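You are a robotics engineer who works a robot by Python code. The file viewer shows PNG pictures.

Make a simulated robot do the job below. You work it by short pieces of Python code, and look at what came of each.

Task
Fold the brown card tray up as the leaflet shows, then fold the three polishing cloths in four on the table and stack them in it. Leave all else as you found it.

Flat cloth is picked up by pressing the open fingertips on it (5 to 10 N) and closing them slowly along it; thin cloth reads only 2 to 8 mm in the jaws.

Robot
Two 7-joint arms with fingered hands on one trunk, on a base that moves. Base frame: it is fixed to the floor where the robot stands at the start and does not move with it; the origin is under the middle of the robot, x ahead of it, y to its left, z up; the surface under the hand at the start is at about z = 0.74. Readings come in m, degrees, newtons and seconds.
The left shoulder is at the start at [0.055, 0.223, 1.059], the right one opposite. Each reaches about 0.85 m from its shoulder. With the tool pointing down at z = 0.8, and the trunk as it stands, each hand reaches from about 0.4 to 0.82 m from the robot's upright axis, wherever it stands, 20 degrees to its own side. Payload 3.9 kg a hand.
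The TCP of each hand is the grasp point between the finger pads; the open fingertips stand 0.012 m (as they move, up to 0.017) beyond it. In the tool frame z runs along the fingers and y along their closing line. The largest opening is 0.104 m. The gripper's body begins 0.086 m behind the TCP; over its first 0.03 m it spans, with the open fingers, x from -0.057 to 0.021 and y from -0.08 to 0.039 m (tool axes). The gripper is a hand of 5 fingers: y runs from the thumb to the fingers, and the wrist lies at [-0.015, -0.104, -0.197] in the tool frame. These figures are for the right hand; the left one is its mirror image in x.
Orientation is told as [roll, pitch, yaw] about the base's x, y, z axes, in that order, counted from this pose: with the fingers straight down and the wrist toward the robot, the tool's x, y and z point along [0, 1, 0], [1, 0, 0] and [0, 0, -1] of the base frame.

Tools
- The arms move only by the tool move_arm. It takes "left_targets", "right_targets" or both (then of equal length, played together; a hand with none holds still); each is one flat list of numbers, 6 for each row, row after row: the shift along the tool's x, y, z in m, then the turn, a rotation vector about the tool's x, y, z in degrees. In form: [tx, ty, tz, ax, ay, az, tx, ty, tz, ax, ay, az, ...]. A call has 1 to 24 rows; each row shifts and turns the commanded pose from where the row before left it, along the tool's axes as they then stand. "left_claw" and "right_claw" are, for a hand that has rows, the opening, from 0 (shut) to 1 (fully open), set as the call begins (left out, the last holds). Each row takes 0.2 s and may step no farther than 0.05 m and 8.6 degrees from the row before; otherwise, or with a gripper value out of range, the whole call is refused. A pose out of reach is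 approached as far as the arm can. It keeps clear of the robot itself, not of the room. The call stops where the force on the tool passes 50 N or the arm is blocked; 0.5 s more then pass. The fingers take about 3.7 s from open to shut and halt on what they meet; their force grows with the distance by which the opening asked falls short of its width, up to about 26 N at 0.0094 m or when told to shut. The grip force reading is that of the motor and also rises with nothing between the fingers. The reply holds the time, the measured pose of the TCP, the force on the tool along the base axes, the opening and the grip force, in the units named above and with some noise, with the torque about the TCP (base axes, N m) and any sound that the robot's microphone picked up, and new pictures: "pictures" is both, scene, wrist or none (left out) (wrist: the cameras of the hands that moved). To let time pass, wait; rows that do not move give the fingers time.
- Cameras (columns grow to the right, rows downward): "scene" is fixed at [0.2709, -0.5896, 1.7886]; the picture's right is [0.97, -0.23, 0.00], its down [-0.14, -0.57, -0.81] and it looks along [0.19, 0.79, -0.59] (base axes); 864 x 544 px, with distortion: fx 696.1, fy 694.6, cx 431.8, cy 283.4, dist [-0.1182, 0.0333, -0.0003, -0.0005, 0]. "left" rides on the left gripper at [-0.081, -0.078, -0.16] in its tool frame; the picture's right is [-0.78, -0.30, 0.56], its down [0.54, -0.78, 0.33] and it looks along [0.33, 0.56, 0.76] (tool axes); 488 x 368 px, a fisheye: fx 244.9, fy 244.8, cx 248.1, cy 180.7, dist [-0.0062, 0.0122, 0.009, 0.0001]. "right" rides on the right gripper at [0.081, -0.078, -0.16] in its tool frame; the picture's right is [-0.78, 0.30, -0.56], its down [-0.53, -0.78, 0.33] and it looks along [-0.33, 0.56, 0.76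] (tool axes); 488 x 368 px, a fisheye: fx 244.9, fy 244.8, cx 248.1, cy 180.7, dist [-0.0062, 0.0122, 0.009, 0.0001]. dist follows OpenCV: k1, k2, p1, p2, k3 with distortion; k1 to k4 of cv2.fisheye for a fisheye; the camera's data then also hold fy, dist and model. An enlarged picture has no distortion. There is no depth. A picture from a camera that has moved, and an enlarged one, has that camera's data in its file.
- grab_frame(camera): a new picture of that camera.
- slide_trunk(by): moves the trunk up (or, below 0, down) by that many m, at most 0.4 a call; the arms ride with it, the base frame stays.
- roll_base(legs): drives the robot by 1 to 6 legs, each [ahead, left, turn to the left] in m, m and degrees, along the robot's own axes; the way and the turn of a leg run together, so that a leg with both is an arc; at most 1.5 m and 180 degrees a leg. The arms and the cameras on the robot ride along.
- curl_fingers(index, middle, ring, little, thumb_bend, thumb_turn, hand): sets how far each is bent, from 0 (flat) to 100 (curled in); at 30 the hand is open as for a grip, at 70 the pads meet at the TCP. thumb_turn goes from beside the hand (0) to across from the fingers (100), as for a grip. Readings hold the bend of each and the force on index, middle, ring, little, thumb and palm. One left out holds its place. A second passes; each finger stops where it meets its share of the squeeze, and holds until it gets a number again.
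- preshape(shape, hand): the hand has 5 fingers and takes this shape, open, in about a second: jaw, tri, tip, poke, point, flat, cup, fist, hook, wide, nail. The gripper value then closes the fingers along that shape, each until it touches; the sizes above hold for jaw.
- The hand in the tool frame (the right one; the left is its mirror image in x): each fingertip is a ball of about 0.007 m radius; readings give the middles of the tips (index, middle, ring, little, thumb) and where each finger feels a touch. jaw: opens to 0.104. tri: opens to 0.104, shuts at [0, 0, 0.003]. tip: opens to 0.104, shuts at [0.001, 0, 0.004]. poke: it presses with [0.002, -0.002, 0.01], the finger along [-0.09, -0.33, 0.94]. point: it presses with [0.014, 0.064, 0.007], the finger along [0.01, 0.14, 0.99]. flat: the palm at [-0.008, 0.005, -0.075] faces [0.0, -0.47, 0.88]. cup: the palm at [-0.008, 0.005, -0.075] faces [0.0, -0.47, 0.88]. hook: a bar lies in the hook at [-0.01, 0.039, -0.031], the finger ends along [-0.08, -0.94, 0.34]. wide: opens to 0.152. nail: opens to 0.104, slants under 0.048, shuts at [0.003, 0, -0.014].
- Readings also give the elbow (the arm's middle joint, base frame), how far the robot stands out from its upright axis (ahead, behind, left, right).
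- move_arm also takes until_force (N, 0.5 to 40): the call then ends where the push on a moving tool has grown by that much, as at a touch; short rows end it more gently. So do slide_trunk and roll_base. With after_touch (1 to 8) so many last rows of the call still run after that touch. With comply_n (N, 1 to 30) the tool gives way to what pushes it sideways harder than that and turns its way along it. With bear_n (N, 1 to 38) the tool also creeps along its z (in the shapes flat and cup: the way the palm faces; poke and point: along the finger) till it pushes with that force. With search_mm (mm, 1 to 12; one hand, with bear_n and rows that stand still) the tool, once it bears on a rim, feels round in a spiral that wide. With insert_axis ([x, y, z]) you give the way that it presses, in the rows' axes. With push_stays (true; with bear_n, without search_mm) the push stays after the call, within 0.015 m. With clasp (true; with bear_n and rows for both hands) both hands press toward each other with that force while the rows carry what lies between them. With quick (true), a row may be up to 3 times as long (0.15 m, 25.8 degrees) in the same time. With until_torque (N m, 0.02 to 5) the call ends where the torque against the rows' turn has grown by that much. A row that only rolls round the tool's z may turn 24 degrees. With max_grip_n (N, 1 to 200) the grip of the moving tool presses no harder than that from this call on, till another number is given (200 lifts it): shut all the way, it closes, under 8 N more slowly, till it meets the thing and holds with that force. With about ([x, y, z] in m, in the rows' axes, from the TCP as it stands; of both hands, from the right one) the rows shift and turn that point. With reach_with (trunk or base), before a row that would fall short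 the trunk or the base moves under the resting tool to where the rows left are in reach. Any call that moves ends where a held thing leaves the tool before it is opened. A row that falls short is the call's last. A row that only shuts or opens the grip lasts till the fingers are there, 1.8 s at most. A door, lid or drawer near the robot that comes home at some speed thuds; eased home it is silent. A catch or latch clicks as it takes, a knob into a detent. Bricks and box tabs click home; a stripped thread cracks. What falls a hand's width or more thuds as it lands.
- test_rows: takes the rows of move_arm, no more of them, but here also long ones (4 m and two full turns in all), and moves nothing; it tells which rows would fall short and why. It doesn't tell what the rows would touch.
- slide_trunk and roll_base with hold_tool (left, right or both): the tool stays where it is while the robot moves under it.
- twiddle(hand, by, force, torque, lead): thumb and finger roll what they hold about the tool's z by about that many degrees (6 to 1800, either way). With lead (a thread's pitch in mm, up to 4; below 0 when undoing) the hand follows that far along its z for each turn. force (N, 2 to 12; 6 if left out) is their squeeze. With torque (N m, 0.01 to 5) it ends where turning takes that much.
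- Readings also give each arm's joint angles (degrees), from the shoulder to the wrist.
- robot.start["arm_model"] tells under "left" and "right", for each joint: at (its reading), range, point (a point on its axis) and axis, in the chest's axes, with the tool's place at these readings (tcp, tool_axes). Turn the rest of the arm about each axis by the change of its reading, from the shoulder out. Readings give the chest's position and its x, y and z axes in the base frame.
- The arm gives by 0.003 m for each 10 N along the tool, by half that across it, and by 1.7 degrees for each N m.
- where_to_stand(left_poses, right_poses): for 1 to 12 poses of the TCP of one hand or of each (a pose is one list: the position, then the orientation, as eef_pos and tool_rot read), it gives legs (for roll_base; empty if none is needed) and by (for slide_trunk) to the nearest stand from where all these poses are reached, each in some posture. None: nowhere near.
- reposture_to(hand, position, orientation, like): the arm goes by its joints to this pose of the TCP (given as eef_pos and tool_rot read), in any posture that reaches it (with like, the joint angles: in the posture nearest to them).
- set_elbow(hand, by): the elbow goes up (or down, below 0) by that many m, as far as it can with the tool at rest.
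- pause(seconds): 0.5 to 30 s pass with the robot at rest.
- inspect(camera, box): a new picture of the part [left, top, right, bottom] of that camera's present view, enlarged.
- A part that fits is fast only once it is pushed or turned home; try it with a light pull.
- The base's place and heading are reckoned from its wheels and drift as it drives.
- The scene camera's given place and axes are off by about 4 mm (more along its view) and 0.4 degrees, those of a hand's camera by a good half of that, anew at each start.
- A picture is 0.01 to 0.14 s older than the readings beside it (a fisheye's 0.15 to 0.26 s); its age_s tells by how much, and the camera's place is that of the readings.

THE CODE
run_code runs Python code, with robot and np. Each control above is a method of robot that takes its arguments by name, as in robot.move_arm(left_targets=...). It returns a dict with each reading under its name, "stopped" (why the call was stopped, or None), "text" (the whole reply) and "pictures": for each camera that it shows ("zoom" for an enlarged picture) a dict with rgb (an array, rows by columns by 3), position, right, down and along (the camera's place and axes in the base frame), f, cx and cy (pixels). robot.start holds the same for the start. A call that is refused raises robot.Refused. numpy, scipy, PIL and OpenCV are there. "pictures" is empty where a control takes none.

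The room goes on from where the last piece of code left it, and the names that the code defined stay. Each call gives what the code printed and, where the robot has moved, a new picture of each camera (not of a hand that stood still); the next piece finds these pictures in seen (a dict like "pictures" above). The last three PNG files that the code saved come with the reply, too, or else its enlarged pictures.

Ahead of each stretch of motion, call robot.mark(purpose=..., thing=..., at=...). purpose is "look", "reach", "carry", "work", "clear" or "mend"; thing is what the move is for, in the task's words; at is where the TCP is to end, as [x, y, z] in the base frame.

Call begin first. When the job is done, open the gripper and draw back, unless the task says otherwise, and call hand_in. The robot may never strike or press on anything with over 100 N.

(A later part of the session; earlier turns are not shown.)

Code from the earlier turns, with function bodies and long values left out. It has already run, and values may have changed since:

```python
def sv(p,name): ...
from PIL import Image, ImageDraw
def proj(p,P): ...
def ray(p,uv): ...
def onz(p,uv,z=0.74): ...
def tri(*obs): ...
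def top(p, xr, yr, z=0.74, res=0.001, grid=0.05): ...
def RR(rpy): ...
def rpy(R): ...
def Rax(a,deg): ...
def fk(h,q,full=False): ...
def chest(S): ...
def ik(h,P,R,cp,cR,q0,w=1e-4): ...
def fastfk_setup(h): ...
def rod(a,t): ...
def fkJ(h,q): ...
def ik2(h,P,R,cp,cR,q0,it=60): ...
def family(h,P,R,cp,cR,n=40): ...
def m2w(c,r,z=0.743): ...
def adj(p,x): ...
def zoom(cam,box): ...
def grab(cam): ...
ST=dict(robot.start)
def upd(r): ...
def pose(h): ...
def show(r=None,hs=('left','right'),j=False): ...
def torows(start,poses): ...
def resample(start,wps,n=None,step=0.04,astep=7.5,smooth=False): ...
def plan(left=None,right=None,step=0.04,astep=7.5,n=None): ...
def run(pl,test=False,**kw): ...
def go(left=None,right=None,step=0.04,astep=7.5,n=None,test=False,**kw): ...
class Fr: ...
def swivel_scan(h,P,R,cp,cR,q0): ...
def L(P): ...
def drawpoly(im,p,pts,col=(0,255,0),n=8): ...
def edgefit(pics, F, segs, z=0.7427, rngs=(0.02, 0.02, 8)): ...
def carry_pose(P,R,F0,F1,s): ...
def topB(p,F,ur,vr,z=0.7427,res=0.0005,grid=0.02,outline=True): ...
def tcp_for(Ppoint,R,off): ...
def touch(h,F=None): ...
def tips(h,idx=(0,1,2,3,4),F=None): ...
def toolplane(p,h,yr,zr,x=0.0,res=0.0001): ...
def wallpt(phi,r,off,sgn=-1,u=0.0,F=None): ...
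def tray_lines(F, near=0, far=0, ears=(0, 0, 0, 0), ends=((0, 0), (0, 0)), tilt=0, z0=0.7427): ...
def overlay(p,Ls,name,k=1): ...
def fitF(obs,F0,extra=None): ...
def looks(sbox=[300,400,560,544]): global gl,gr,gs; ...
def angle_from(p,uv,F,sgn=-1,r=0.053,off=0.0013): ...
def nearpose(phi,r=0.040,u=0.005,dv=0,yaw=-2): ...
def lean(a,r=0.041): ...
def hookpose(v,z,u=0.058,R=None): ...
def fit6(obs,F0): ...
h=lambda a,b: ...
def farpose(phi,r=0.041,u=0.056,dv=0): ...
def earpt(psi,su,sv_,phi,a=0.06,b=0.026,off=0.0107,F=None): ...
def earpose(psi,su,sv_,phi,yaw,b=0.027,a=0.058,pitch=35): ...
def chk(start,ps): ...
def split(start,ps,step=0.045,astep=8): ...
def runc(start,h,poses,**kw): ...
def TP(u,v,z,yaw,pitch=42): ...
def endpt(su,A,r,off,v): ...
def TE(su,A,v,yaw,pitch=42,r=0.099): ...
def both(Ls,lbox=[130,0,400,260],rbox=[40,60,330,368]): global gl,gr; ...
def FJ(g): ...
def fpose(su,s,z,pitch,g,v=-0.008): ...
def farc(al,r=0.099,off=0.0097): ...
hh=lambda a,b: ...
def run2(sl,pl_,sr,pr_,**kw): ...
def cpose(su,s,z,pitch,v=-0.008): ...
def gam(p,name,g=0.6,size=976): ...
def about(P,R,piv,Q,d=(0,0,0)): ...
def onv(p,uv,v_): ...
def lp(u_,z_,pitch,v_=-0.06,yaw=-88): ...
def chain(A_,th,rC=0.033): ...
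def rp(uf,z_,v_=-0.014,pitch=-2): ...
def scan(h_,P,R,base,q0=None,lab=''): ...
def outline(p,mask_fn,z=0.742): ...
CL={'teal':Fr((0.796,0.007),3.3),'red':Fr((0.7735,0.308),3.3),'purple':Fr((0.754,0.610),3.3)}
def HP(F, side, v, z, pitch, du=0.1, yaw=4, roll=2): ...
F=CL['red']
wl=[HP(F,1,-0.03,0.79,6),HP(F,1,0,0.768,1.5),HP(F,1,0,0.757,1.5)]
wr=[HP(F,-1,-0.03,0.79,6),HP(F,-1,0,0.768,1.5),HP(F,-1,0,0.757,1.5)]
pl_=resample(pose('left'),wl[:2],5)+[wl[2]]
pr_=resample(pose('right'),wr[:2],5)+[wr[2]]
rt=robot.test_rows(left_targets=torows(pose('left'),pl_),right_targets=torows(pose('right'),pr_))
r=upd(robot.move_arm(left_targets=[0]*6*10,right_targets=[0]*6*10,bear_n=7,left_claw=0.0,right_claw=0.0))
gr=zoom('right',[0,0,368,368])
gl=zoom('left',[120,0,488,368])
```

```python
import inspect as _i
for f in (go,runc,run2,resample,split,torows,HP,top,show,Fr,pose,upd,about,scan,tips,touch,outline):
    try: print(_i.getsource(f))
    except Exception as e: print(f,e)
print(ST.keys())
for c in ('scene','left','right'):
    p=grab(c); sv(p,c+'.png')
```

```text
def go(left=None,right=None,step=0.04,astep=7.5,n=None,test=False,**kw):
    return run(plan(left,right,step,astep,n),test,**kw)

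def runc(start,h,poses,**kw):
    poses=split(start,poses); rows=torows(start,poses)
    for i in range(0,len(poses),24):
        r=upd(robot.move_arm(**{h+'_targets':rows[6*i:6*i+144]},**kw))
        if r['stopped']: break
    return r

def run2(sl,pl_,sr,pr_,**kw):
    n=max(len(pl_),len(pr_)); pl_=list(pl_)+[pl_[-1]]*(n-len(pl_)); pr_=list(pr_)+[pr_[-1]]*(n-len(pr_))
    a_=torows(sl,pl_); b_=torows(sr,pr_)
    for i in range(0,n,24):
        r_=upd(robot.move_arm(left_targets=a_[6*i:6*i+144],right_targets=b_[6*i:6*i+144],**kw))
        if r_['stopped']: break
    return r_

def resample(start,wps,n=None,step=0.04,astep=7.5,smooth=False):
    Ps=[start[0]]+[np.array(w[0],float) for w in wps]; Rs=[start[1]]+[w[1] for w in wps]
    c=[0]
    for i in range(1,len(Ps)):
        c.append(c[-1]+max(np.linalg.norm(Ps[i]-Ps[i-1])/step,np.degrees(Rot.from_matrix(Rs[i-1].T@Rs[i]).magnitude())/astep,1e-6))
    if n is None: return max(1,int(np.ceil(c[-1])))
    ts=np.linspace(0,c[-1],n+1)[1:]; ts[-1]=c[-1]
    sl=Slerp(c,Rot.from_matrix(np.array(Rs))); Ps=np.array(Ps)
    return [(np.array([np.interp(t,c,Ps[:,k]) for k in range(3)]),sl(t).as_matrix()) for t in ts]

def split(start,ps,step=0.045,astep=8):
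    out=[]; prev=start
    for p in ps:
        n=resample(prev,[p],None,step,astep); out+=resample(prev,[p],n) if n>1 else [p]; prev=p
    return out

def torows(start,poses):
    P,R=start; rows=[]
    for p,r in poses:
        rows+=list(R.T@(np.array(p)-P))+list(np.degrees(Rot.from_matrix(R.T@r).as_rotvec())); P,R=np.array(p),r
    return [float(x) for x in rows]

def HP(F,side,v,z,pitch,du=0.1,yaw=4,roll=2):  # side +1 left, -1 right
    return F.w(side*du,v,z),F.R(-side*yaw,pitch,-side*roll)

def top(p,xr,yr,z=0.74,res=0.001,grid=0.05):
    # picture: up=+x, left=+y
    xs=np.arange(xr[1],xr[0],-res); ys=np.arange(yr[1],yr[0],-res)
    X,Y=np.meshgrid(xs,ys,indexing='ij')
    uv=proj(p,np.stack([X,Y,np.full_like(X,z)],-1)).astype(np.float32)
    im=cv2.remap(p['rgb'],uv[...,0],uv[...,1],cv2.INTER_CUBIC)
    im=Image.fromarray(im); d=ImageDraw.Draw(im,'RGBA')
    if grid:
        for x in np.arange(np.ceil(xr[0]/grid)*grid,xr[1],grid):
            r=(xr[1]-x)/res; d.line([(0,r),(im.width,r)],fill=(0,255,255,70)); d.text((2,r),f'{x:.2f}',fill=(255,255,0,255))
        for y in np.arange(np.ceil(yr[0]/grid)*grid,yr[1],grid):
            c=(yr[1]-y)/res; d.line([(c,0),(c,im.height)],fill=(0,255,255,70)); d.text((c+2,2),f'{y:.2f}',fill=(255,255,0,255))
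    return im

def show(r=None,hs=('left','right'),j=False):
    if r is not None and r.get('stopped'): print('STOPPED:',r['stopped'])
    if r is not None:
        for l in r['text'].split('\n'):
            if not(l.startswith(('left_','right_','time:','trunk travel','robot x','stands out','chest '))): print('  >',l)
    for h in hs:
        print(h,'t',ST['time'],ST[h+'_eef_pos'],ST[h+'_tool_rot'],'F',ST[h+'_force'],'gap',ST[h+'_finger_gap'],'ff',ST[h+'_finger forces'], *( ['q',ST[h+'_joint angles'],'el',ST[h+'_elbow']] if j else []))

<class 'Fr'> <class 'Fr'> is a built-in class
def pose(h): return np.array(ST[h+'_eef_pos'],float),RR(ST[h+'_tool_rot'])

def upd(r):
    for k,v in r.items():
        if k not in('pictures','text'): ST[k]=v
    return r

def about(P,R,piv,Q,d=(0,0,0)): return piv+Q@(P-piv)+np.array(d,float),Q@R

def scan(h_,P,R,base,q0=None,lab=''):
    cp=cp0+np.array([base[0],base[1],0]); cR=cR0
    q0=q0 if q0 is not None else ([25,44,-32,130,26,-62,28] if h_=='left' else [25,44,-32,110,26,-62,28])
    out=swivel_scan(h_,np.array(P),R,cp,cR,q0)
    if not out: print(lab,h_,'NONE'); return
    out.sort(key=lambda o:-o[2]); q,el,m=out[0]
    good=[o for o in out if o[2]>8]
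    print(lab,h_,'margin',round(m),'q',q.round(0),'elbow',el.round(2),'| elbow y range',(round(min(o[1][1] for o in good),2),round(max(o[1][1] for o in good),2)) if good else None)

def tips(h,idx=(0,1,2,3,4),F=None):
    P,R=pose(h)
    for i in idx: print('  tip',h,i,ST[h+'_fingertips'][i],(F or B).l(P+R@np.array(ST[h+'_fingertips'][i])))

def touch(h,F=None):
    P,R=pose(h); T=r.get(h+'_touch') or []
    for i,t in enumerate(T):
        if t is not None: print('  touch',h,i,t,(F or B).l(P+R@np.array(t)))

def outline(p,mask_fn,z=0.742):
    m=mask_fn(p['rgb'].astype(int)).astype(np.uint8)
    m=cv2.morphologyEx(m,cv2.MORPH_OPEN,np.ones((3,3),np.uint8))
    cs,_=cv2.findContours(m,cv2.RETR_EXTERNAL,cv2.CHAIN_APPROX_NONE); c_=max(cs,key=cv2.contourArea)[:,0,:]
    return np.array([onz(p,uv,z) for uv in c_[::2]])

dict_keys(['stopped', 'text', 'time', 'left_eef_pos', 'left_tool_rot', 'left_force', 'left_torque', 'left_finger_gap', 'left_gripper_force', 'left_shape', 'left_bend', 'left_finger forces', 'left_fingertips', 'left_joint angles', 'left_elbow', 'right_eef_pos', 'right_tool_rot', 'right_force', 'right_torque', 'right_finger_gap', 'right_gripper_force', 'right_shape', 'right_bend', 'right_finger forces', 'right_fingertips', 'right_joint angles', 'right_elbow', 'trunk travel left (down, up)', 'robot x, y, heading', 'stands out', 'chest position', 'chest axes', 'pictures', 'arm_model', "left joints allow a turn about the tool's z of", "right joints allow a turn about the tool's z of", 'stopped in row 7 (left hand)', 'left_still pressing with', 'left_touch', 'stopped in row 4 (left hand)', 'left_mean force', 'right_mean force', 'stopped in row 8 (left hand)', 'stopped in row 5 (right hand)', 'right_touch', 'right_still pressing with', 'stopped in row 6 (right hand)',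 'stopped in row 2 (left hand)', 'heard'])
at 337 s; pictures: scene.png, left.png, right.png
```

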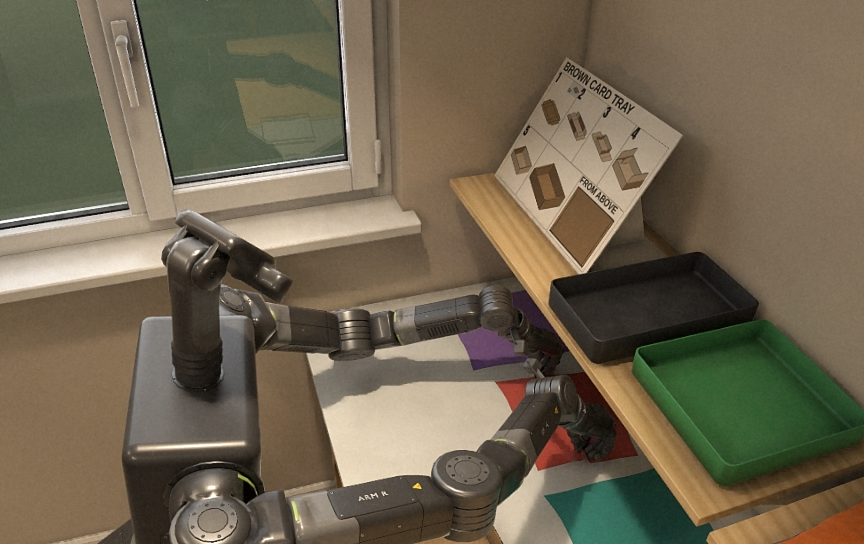

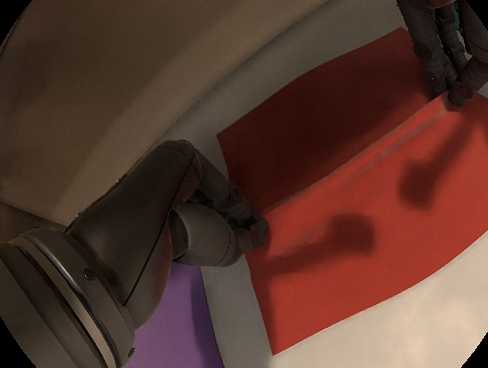

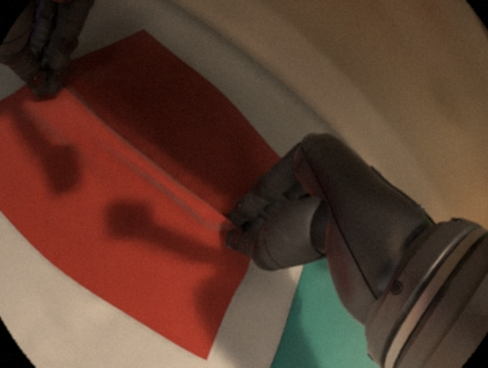

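```python
print([k for k in dir(Fr) if not k.startswith('__')])
show(None,j=True)
pl=grab('left'); pr=grab('right')
a=top(pl,(0.55,0.98),(0.10,0.52)); b=top(pr,(0.55,0.98),(0.10,0.52))
im=Image.new('RGB',(a.width*2,a.height)); im.paste(a,(0,0)); im.paste(b,(a.width,0)); im.save('t.png')
print(F.l(pose('left')[0]),F.l(pose('right')[0]))
```

```text
['R', 'l', 'w']
left t 337.2 [0.7703, 0.4075, 0.7528] [-2.1, -1.9, -1.3] F [-0.2, -2.8, 7.8] gap 0.0 ff [0.0, 0.1, 0.0, 0.0, 0.0, 0.0] q [57.3, 25.4, -28.9, 71.2, 30.9, -69.1, 16.7] el [0.374, 0.505, 0.873]
right t 337.2 [0.7801, 0.2115, 0.7536] [2.0, -1.7, 7.3] F [0.9, 2.2, 6.9] gap 0.0 ff [0.1, 0.0, 0.1, 0.0, 0.1, 0.0] q [90.8, -4.1, -99.1, 43.0, 60.6, -49.8, 54.5] el [0.457, -0.03, 1.01]
[0.0976 0.0006 0.7528] [-0.0986  0.0001  0.7536]
at 337 s; pictures: t.png
```

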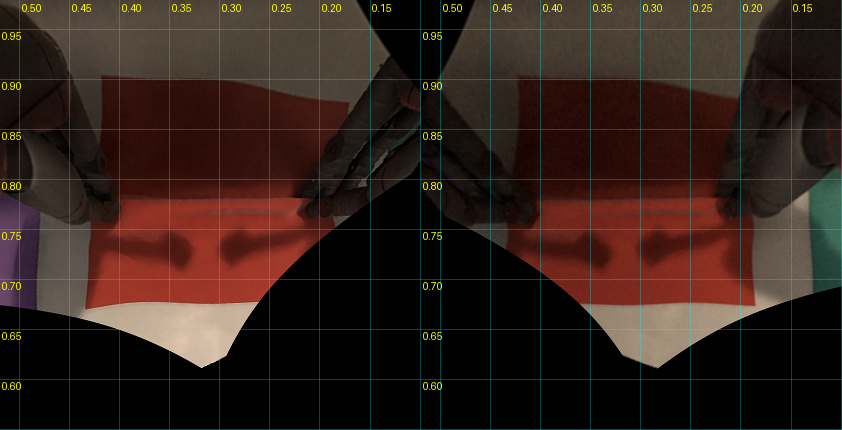

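```python
gam(zoom('left',(170,140,330,300)),'a.png',0.55,800)
gam(zoom('right',(0,10,140,150)),'b.png',0.55,800)
gam(zoom('left',(370,20,488,138)),'c.png',0.55,800)
print(ST['left_fingertips'],ST['right_fingertips'],ST['left_bend'],ST['right_bend'])
```

```text
[[-0.0063, -0.0016, 0.0026], [0.0132, 0.0034, 0.0042], [0.0261, 0.0001, 0.0002], [0.0417, 0.0021, -0.0133], [0.0012, -0.0062, 0.0027]] [[0.0075, 0.0009, 0.0038], [-0.0106, 0.0019, 0.004], [-0.0272, -0.0001, -0.0003], [-0.0426, 0.0027, -0.0131], [-0.0006, -0.0121, 0.0041]] [71.0, 71.0, 72.0, 72.0, 70.0, 100.0] [71.0, 71.0, 72.0, 72.0, 68.0, 100.0]
at 337 s; pictures: a.png, b.png, c.png
```

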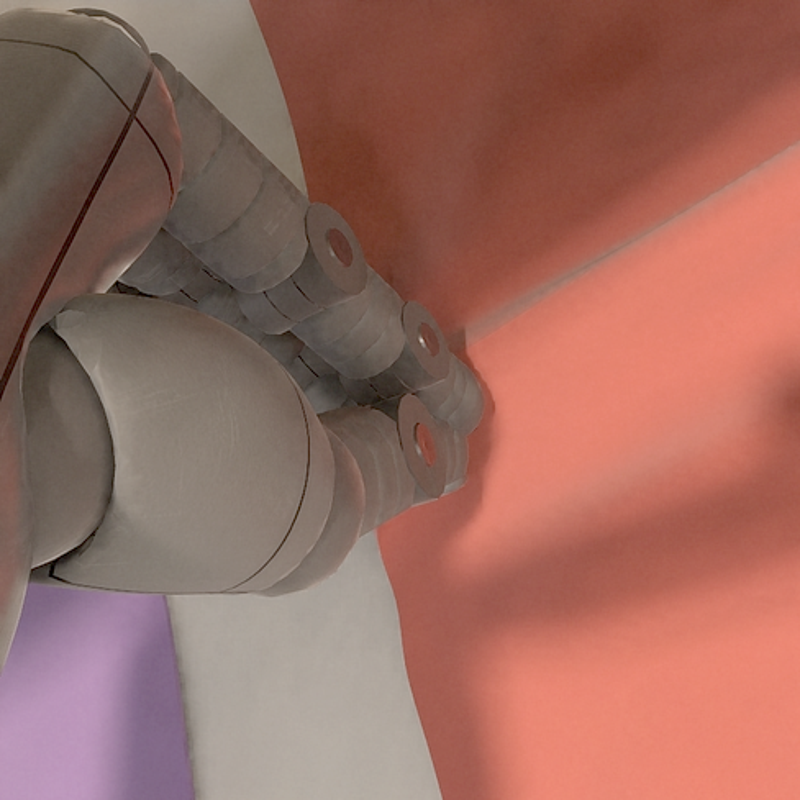

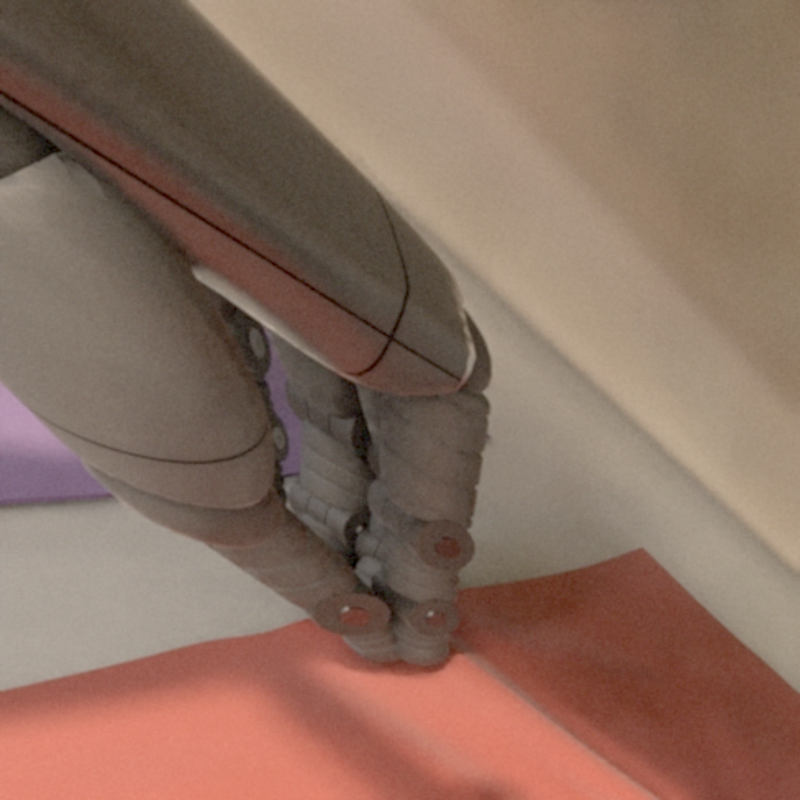

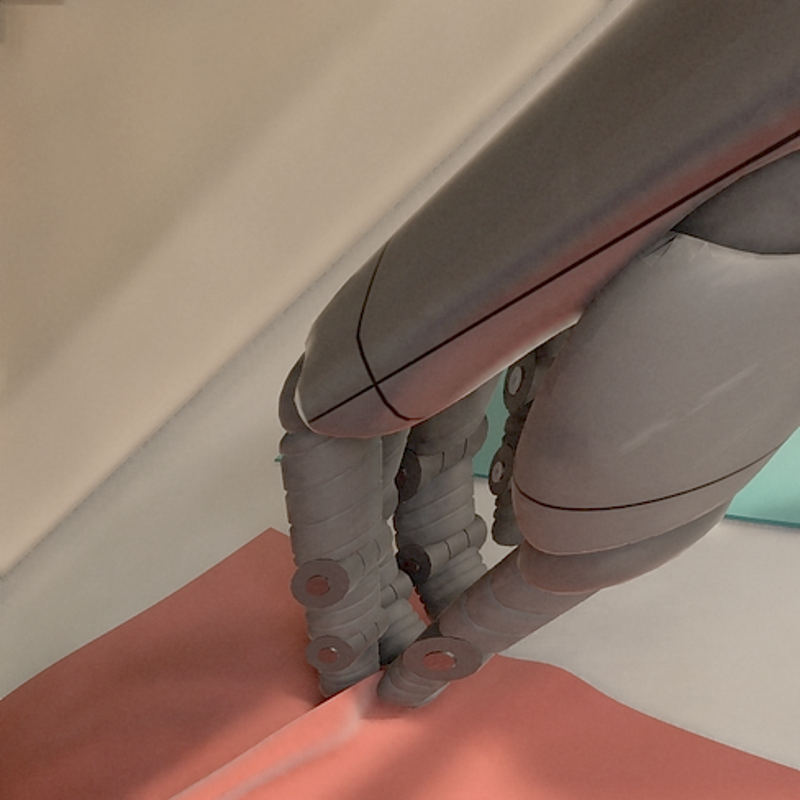

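```python
robot.mark(purpose='work',thing='red polishing cloth (first fold)',at=[0.772,0.4075,0.765])
P,R=pose('left')
r=runc((P-np.array([0,0,0.003]),R),'left',[(P+np.array([0,0,0.005]),R),(P+np.array([0,0,0.013]),R)])
show(r)
print(ST['left_fingertips'],ST['left_bend'])
gam(zoom('left',(170,140,330,300)),'a.png',0.55,800)
gam(zoom('right',(0,10,140,150)),'b.png',0.55,800)
```

```text
> left joints allow a turn about the tool's z of: [60.0, -90.0]
left t 338.0 [0.7697, 0.409, 0.7631] [-2.0, -1.5, -1.1] F [-0.3, -0.1, -0.8] gap 0.0 ff [0.0, 0.0, 0.0, 0.1, 0.0, 0.0]
right t 338.0 [0.7804, 0.2115, 0.7535] [2.0, -1.6, 7.3] F [-0.5, 1.3, 6.9] gap 0.0 ff [0.0, 0.0, 0.0, 0.0, 0.0, 0.0]
[[-0.006, 0.0008, 0.0045], [0.0138, 0.0046, 0.0062], [0.0261, 0.0001, 0.0002], [0.0417, 0.0021, -0.0133], [0.0022, -0.0029, 0.0031]] [70.0, 70.0, 72.0, 72.0, 70.0, 100.0]
at 338 s; pictures: scene, left, a.png, b.png
```

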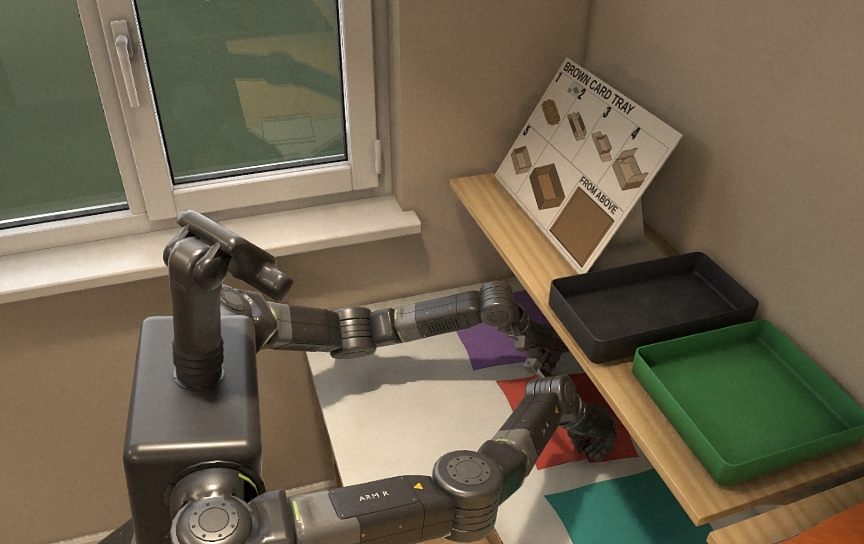

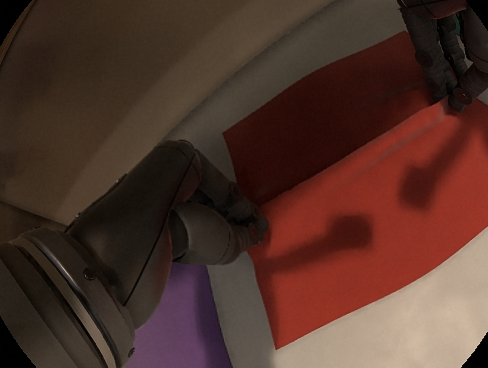

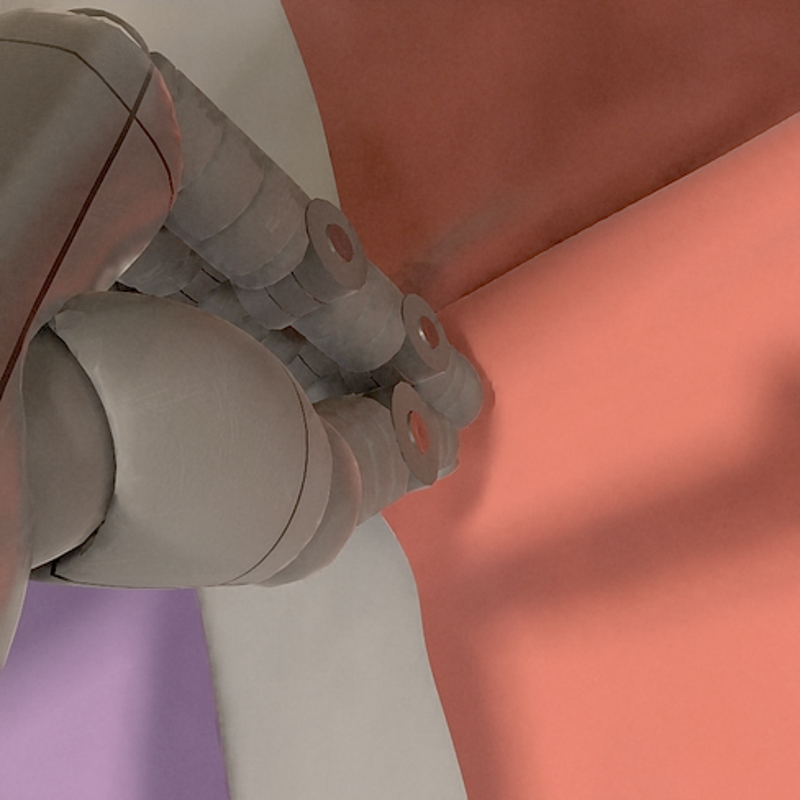

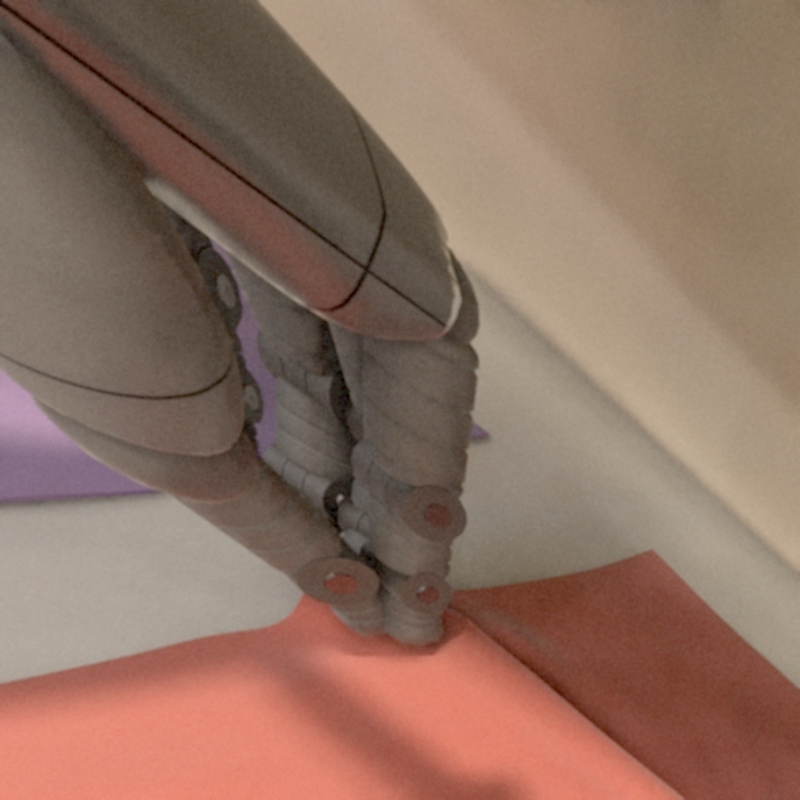

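```python
robot.mark(purpose='work',thing='red polishing cloth (first fold)',at=list(HP(F,1,-0.005,0.79,3)[0]))
Pl,Rl=pose('left'); Pr,Rr=pose('right')
sl=(Pl,Rl); sr=(Pr-np.array([0,0,0.003]),Rr)
r=run2(sl,resample(sl,[HP(F,1,-0.005,0.79,3)],3),sr,resample(sr,[HP(F,-1,-0.005,0.79,3)],3))
show(r)
print(ST['left_fingertips'],ST['right_fingertips'])
gam(zoom('left',(370,20,488,138)),'a.png',0.55,700)
gam(zoom('right',(0,10,140,150)),'b.png',0.55,700)
```

```text
> left joints allow a turn about the tool's z of: [70.0, -100.0]
  > right joints allow a turn about the tool's z of: [40.0, -60.0]
left t 339.6 [0.764, 0.4097, 0.7905] [-2.1, -2.9, -1.0] F [-0.1, -1.3, -0.6] gap 0.0 ff [0.0, 0.1, 0.0, 0.0, 0.0, 0.1]
right t 339.6 [0.7742, 0.2085, 0.7887] [2.1, -2.9, 6.9] F [-0.3, 1.0, 0.0] gap 0.0 ff [0.0, 0.0, 0.0, 0.1, 0.0, 0.0]
[[-0.006, 0.0008, 0.0045], [0.0138, 0.0046, 0.0062], [0.0261, 0.0001, 0.0002], [0.0417, 0.0021, -0.0133], [0.0022, -0.0029, 0.0031]] [[0.0068, 0.0014, 0.0039], [-0.0114, 0.0018, 0.005], [-0.0272, -0.0001, -0.0003], [-0.0426, 0.0027, -0.0131], [-0.0001, -0.0123, 0.0037]]
at 340 s; pictures: scene, right, left, a.png, b.png
```

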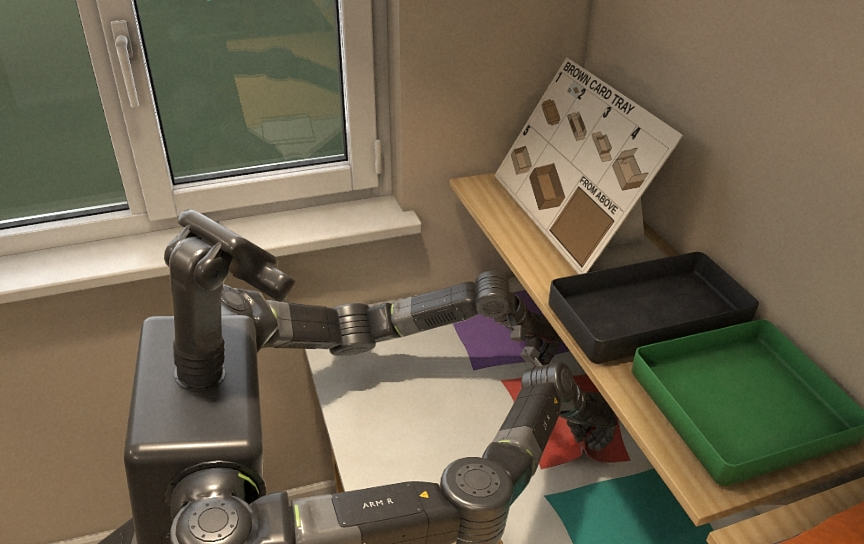

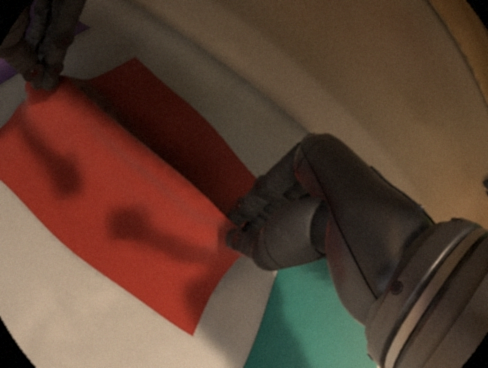

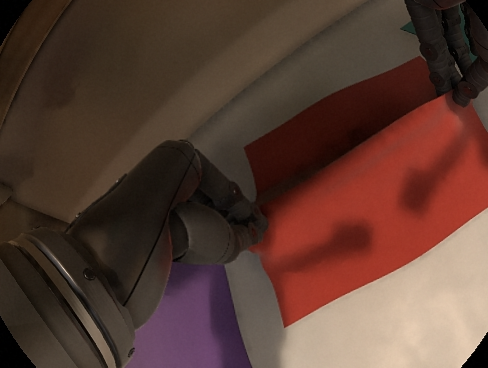

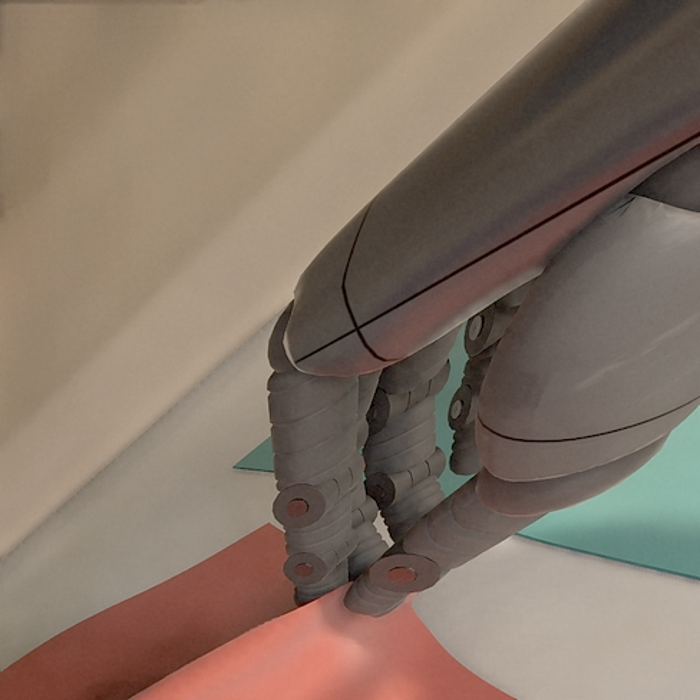

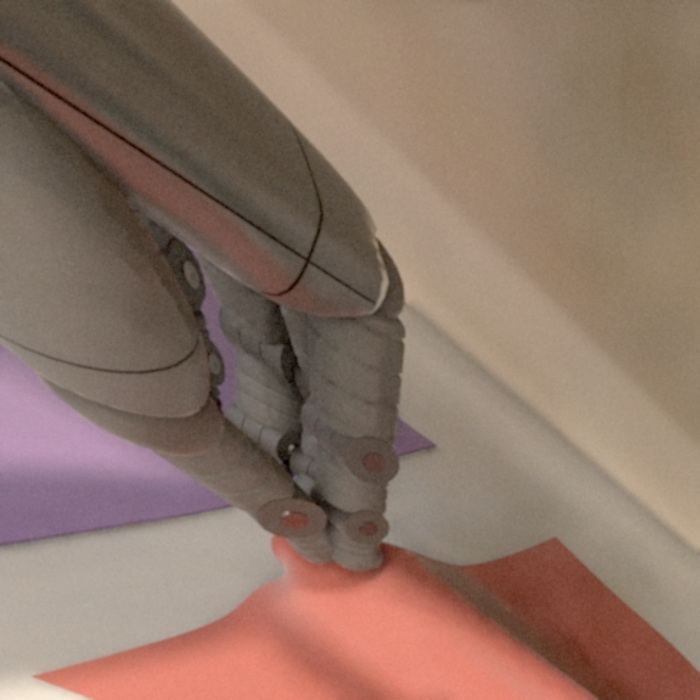

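```python
pl=grab('left'); pr=grab('right')
a=top(pl,(0.62,0.95),(0.12,0.50),res=0.0008); b=top(pr,(0.62,0.95),(0.12,0.50),res=0.0008)
im=Image.new('RGB',(a.width*2,a.height)); im.paste(a,(0,0)); im.paste(b,(a.width,0)); im=Image.fromarray((255*(np.array(im)/255)**0.6).astype(np.uint8)); im.save('t.png')
for p,uv in ((pl,(284,327)),(pl,(244,147)),(pl,(419,56)),(pr,(135,58)),(pr,(194,335)),(pr,(7,145))):
    print(onz(p,uv,0.742).round(4), F.l(onz(p,uv,0.742)).round(4))
gam(zoom('right',(0,20,200,190)),'b.png',0.55,800)
```

```text
[0.6846 0.436  0.742 ] [ 0.1305 -0.0835  0.742 ]
[0.8925 0.4079 0.742 ] [0.0916 0.1227 0.742 ]
[0.8552 0.1664 0.742 ] [-0.1476  0.0727  0.742 ]
[0.8906 0.4103 0.742 ] [0.0941 0.1209 0.742 ]
[0.6826 0.1879 0.742 ] [-0.1171 -0.0985  0.742 ]
[0.7129 0.4152 0.742 ] [ 0.1083 -0.0563  0.742 ]
at 340 s; pictures: t.png, b.png
```

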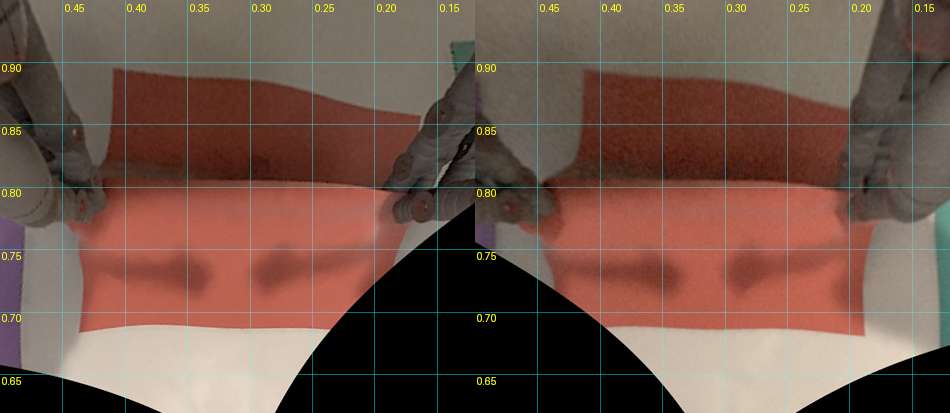

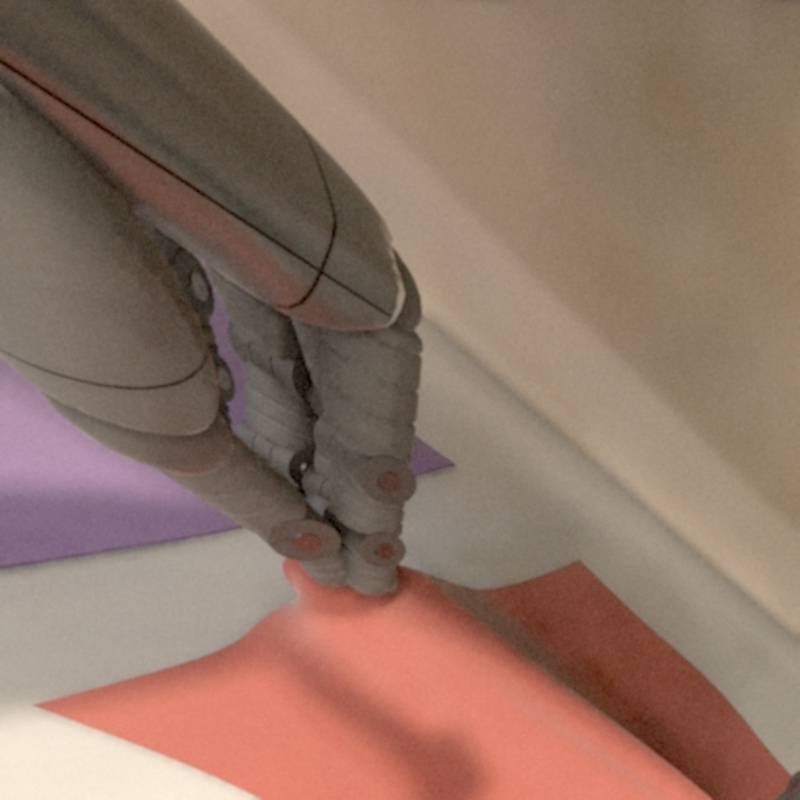

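```python
gam(zoom('right',(10,50,90,130)),'a.png',0.55,700)
gam(zoom('left',(215,175,305,265)),'b.png',0.55,700)
gam(zoom('right',(190,190,290,290)),'c.png',0.55,700)
print(ST['left_gripper_force'],ST['right_gripper_force'],ST['left_torque'],ST['right_torque'])
```

```text
26.1 26.0 [0.0, -0.07, -0.01] [0.02, -0.04, -0.01]
at 340 s; pictures: a.png, b.png, c.png
```

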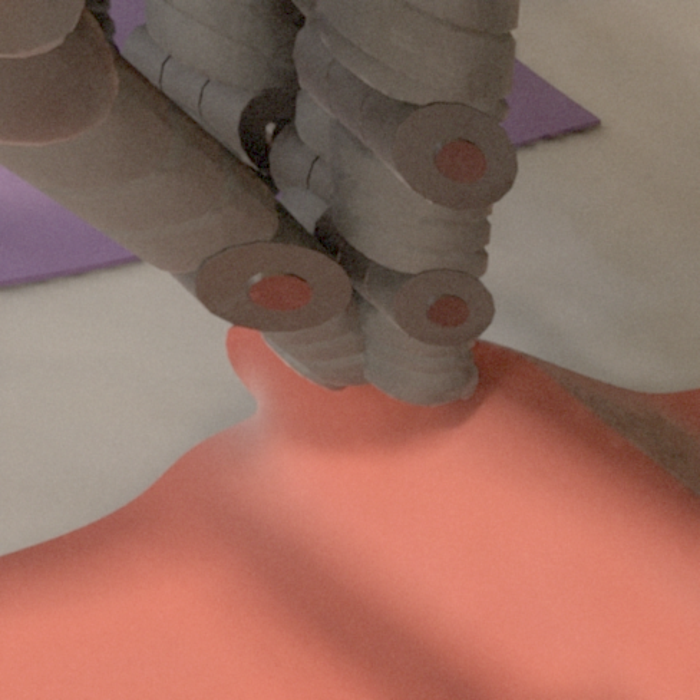

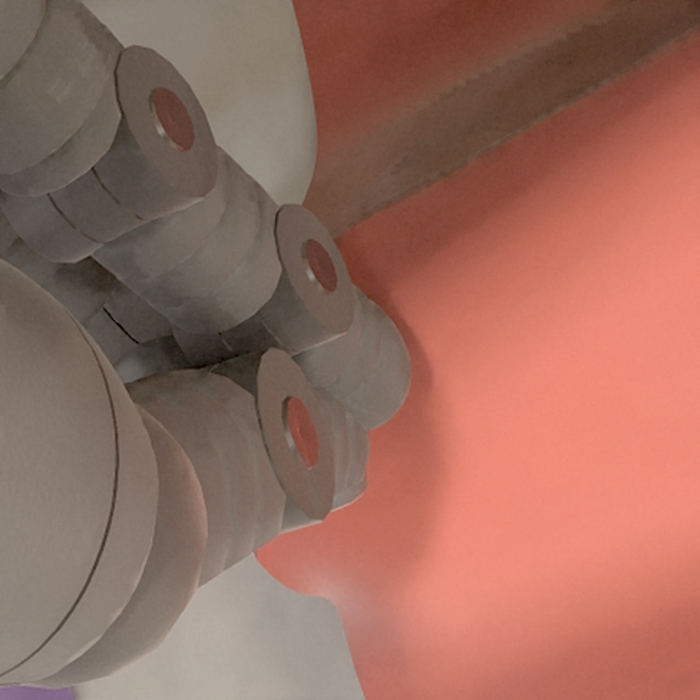

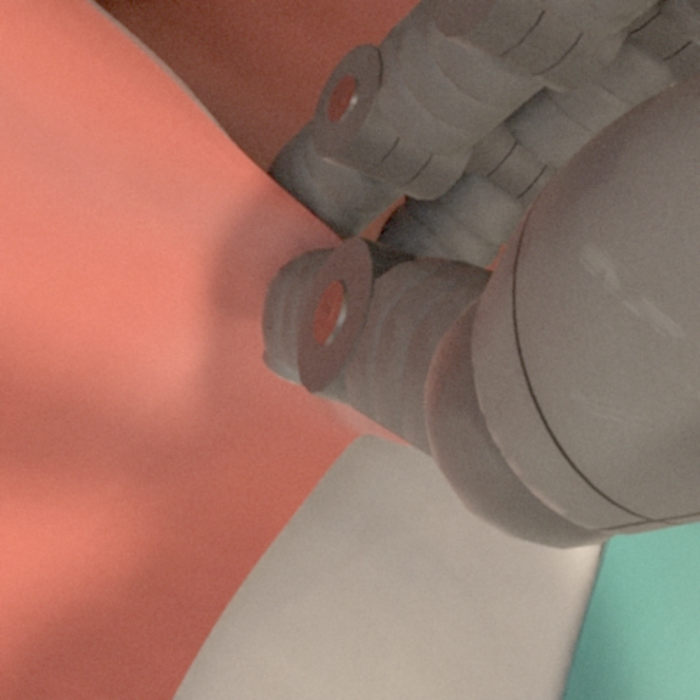

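```python
robot.mark(purpose='mend',thing='red polishing cloth (left pinch off the middle line)',at=list(HP(F,1,0.0,0.757,1.5)[0]))
r=go(left=[HP(F,1,0.0,0.757,2)],n=3)
P,R=pose('left')
r=runc((P,R),'left',[(P,R)]*4+resample((P,R),[HP(F,1,0.008,0.775,2)],5),left_claw=0.5)
show(r)
pl=grab('left'); pr=grab('right')
a=top(pl,(0.62,0.95),(0.12,0.50),res=0.0008); b=top(pr,(0.62,0.95),(0.12,0.50),res=0.0008)
im=Image.new('RGB',(a.width*2,a.height)); im.paste(a,(0,0)); im.paste(b,(a.width,0)); im=Image.fromarray((255*(np.array(im)/255)**0.6).astype(np.uint8)); im.save('t.png')
gam(zoom('right',(0,20,200,190)),'b.png',0.55,800)
print(ST['left_fingertips'])
```

```text
> left joints allow a turn about the tool's z of: [60.0, -90.0]
left t 343.9 [0.7772, 0.4107, 0.7744] [-1.5, -1.9, -1.1] F [-0.2, 0.1, -0.5] gap 0.0503 ff [0.0, 0.0, 0.0, 0.0, 0.1, 0.1]
right t 343.9 [0.7741, 0.208, 0.7883] [2.1, -2.9, 6.9] F [0.0, 0.3, -0.2] gap 0.0 ff [0.1, 0.1, 0.0, 0.1, 0.1, 0.1]
[[-0.0058, 0.0332, 0.0041], [0.0113, 0.032, 0.0032], [0.0273, 0.0343, 0.0014], [0.0423, 0.0364, -0.0122], [0.0002, -0.0334, 0.003]]
at 344 s; pictures: scene, left, t.png, b.png
```

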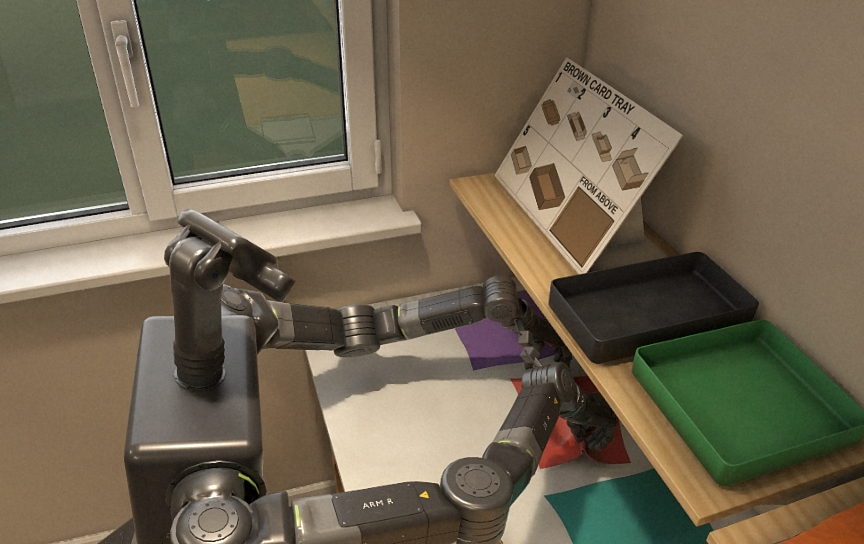

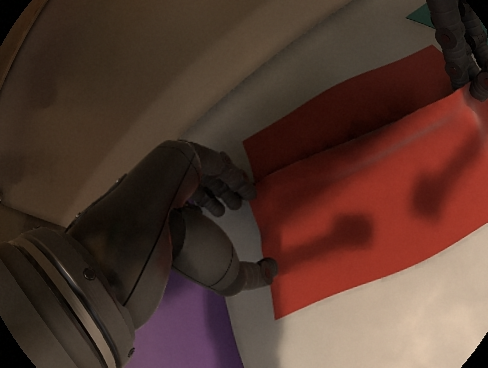

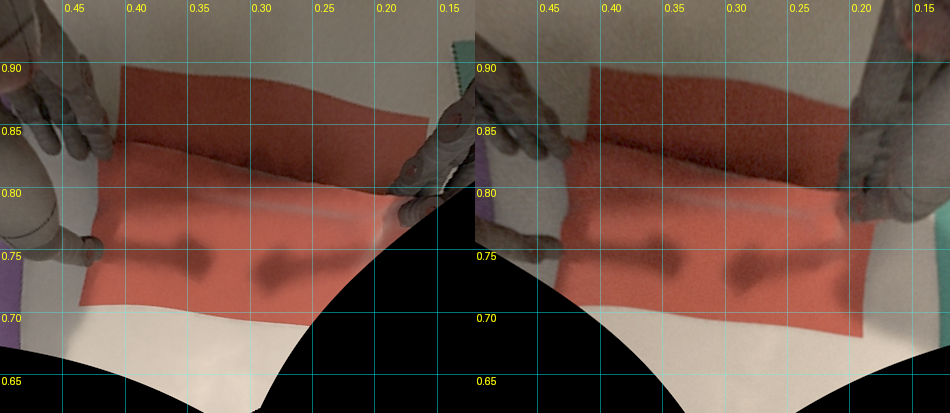

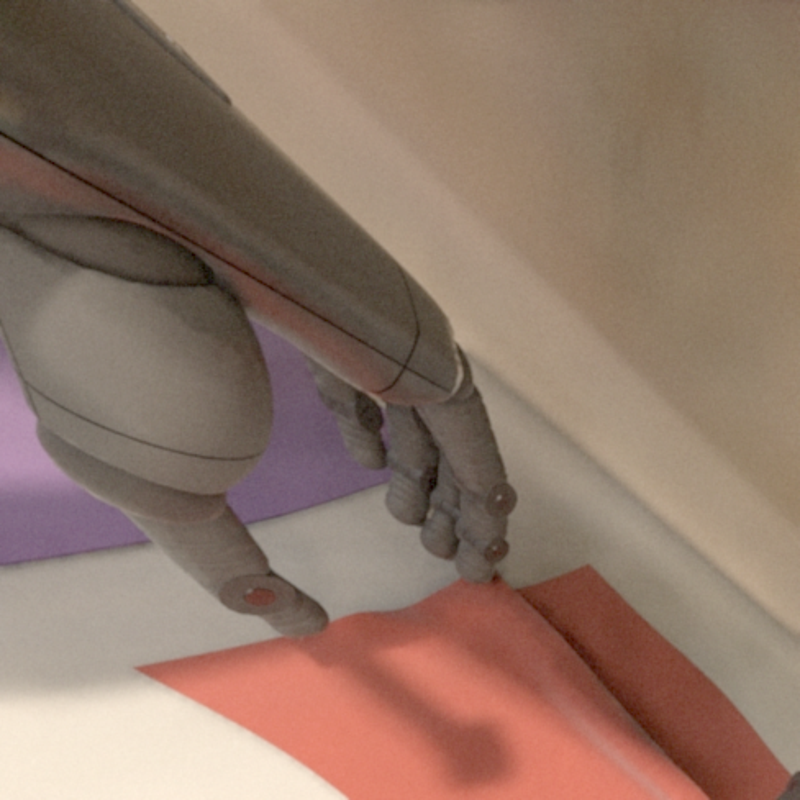

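```python
zl=zoom('left',(220,120,330,330)); zr=zoom('right',(20,140,170,230))
gam(zl,'a.png',0.55,int(2*zl['rgb'].shape[1])); gam(zr,'b.png',0.55,int(2*zr['rgb'].shape[1])); print(zl['rgb'].shape,zr['rgb'].shape)
print(pl['position'],pr['position'])
```

```text
(488, 488, 3) (488, 488, 3)
[0.6934 0.3359 0.9334] [0.6794 0.2721 0.9453]
at 344 s; pictures: a.png, b.png
```

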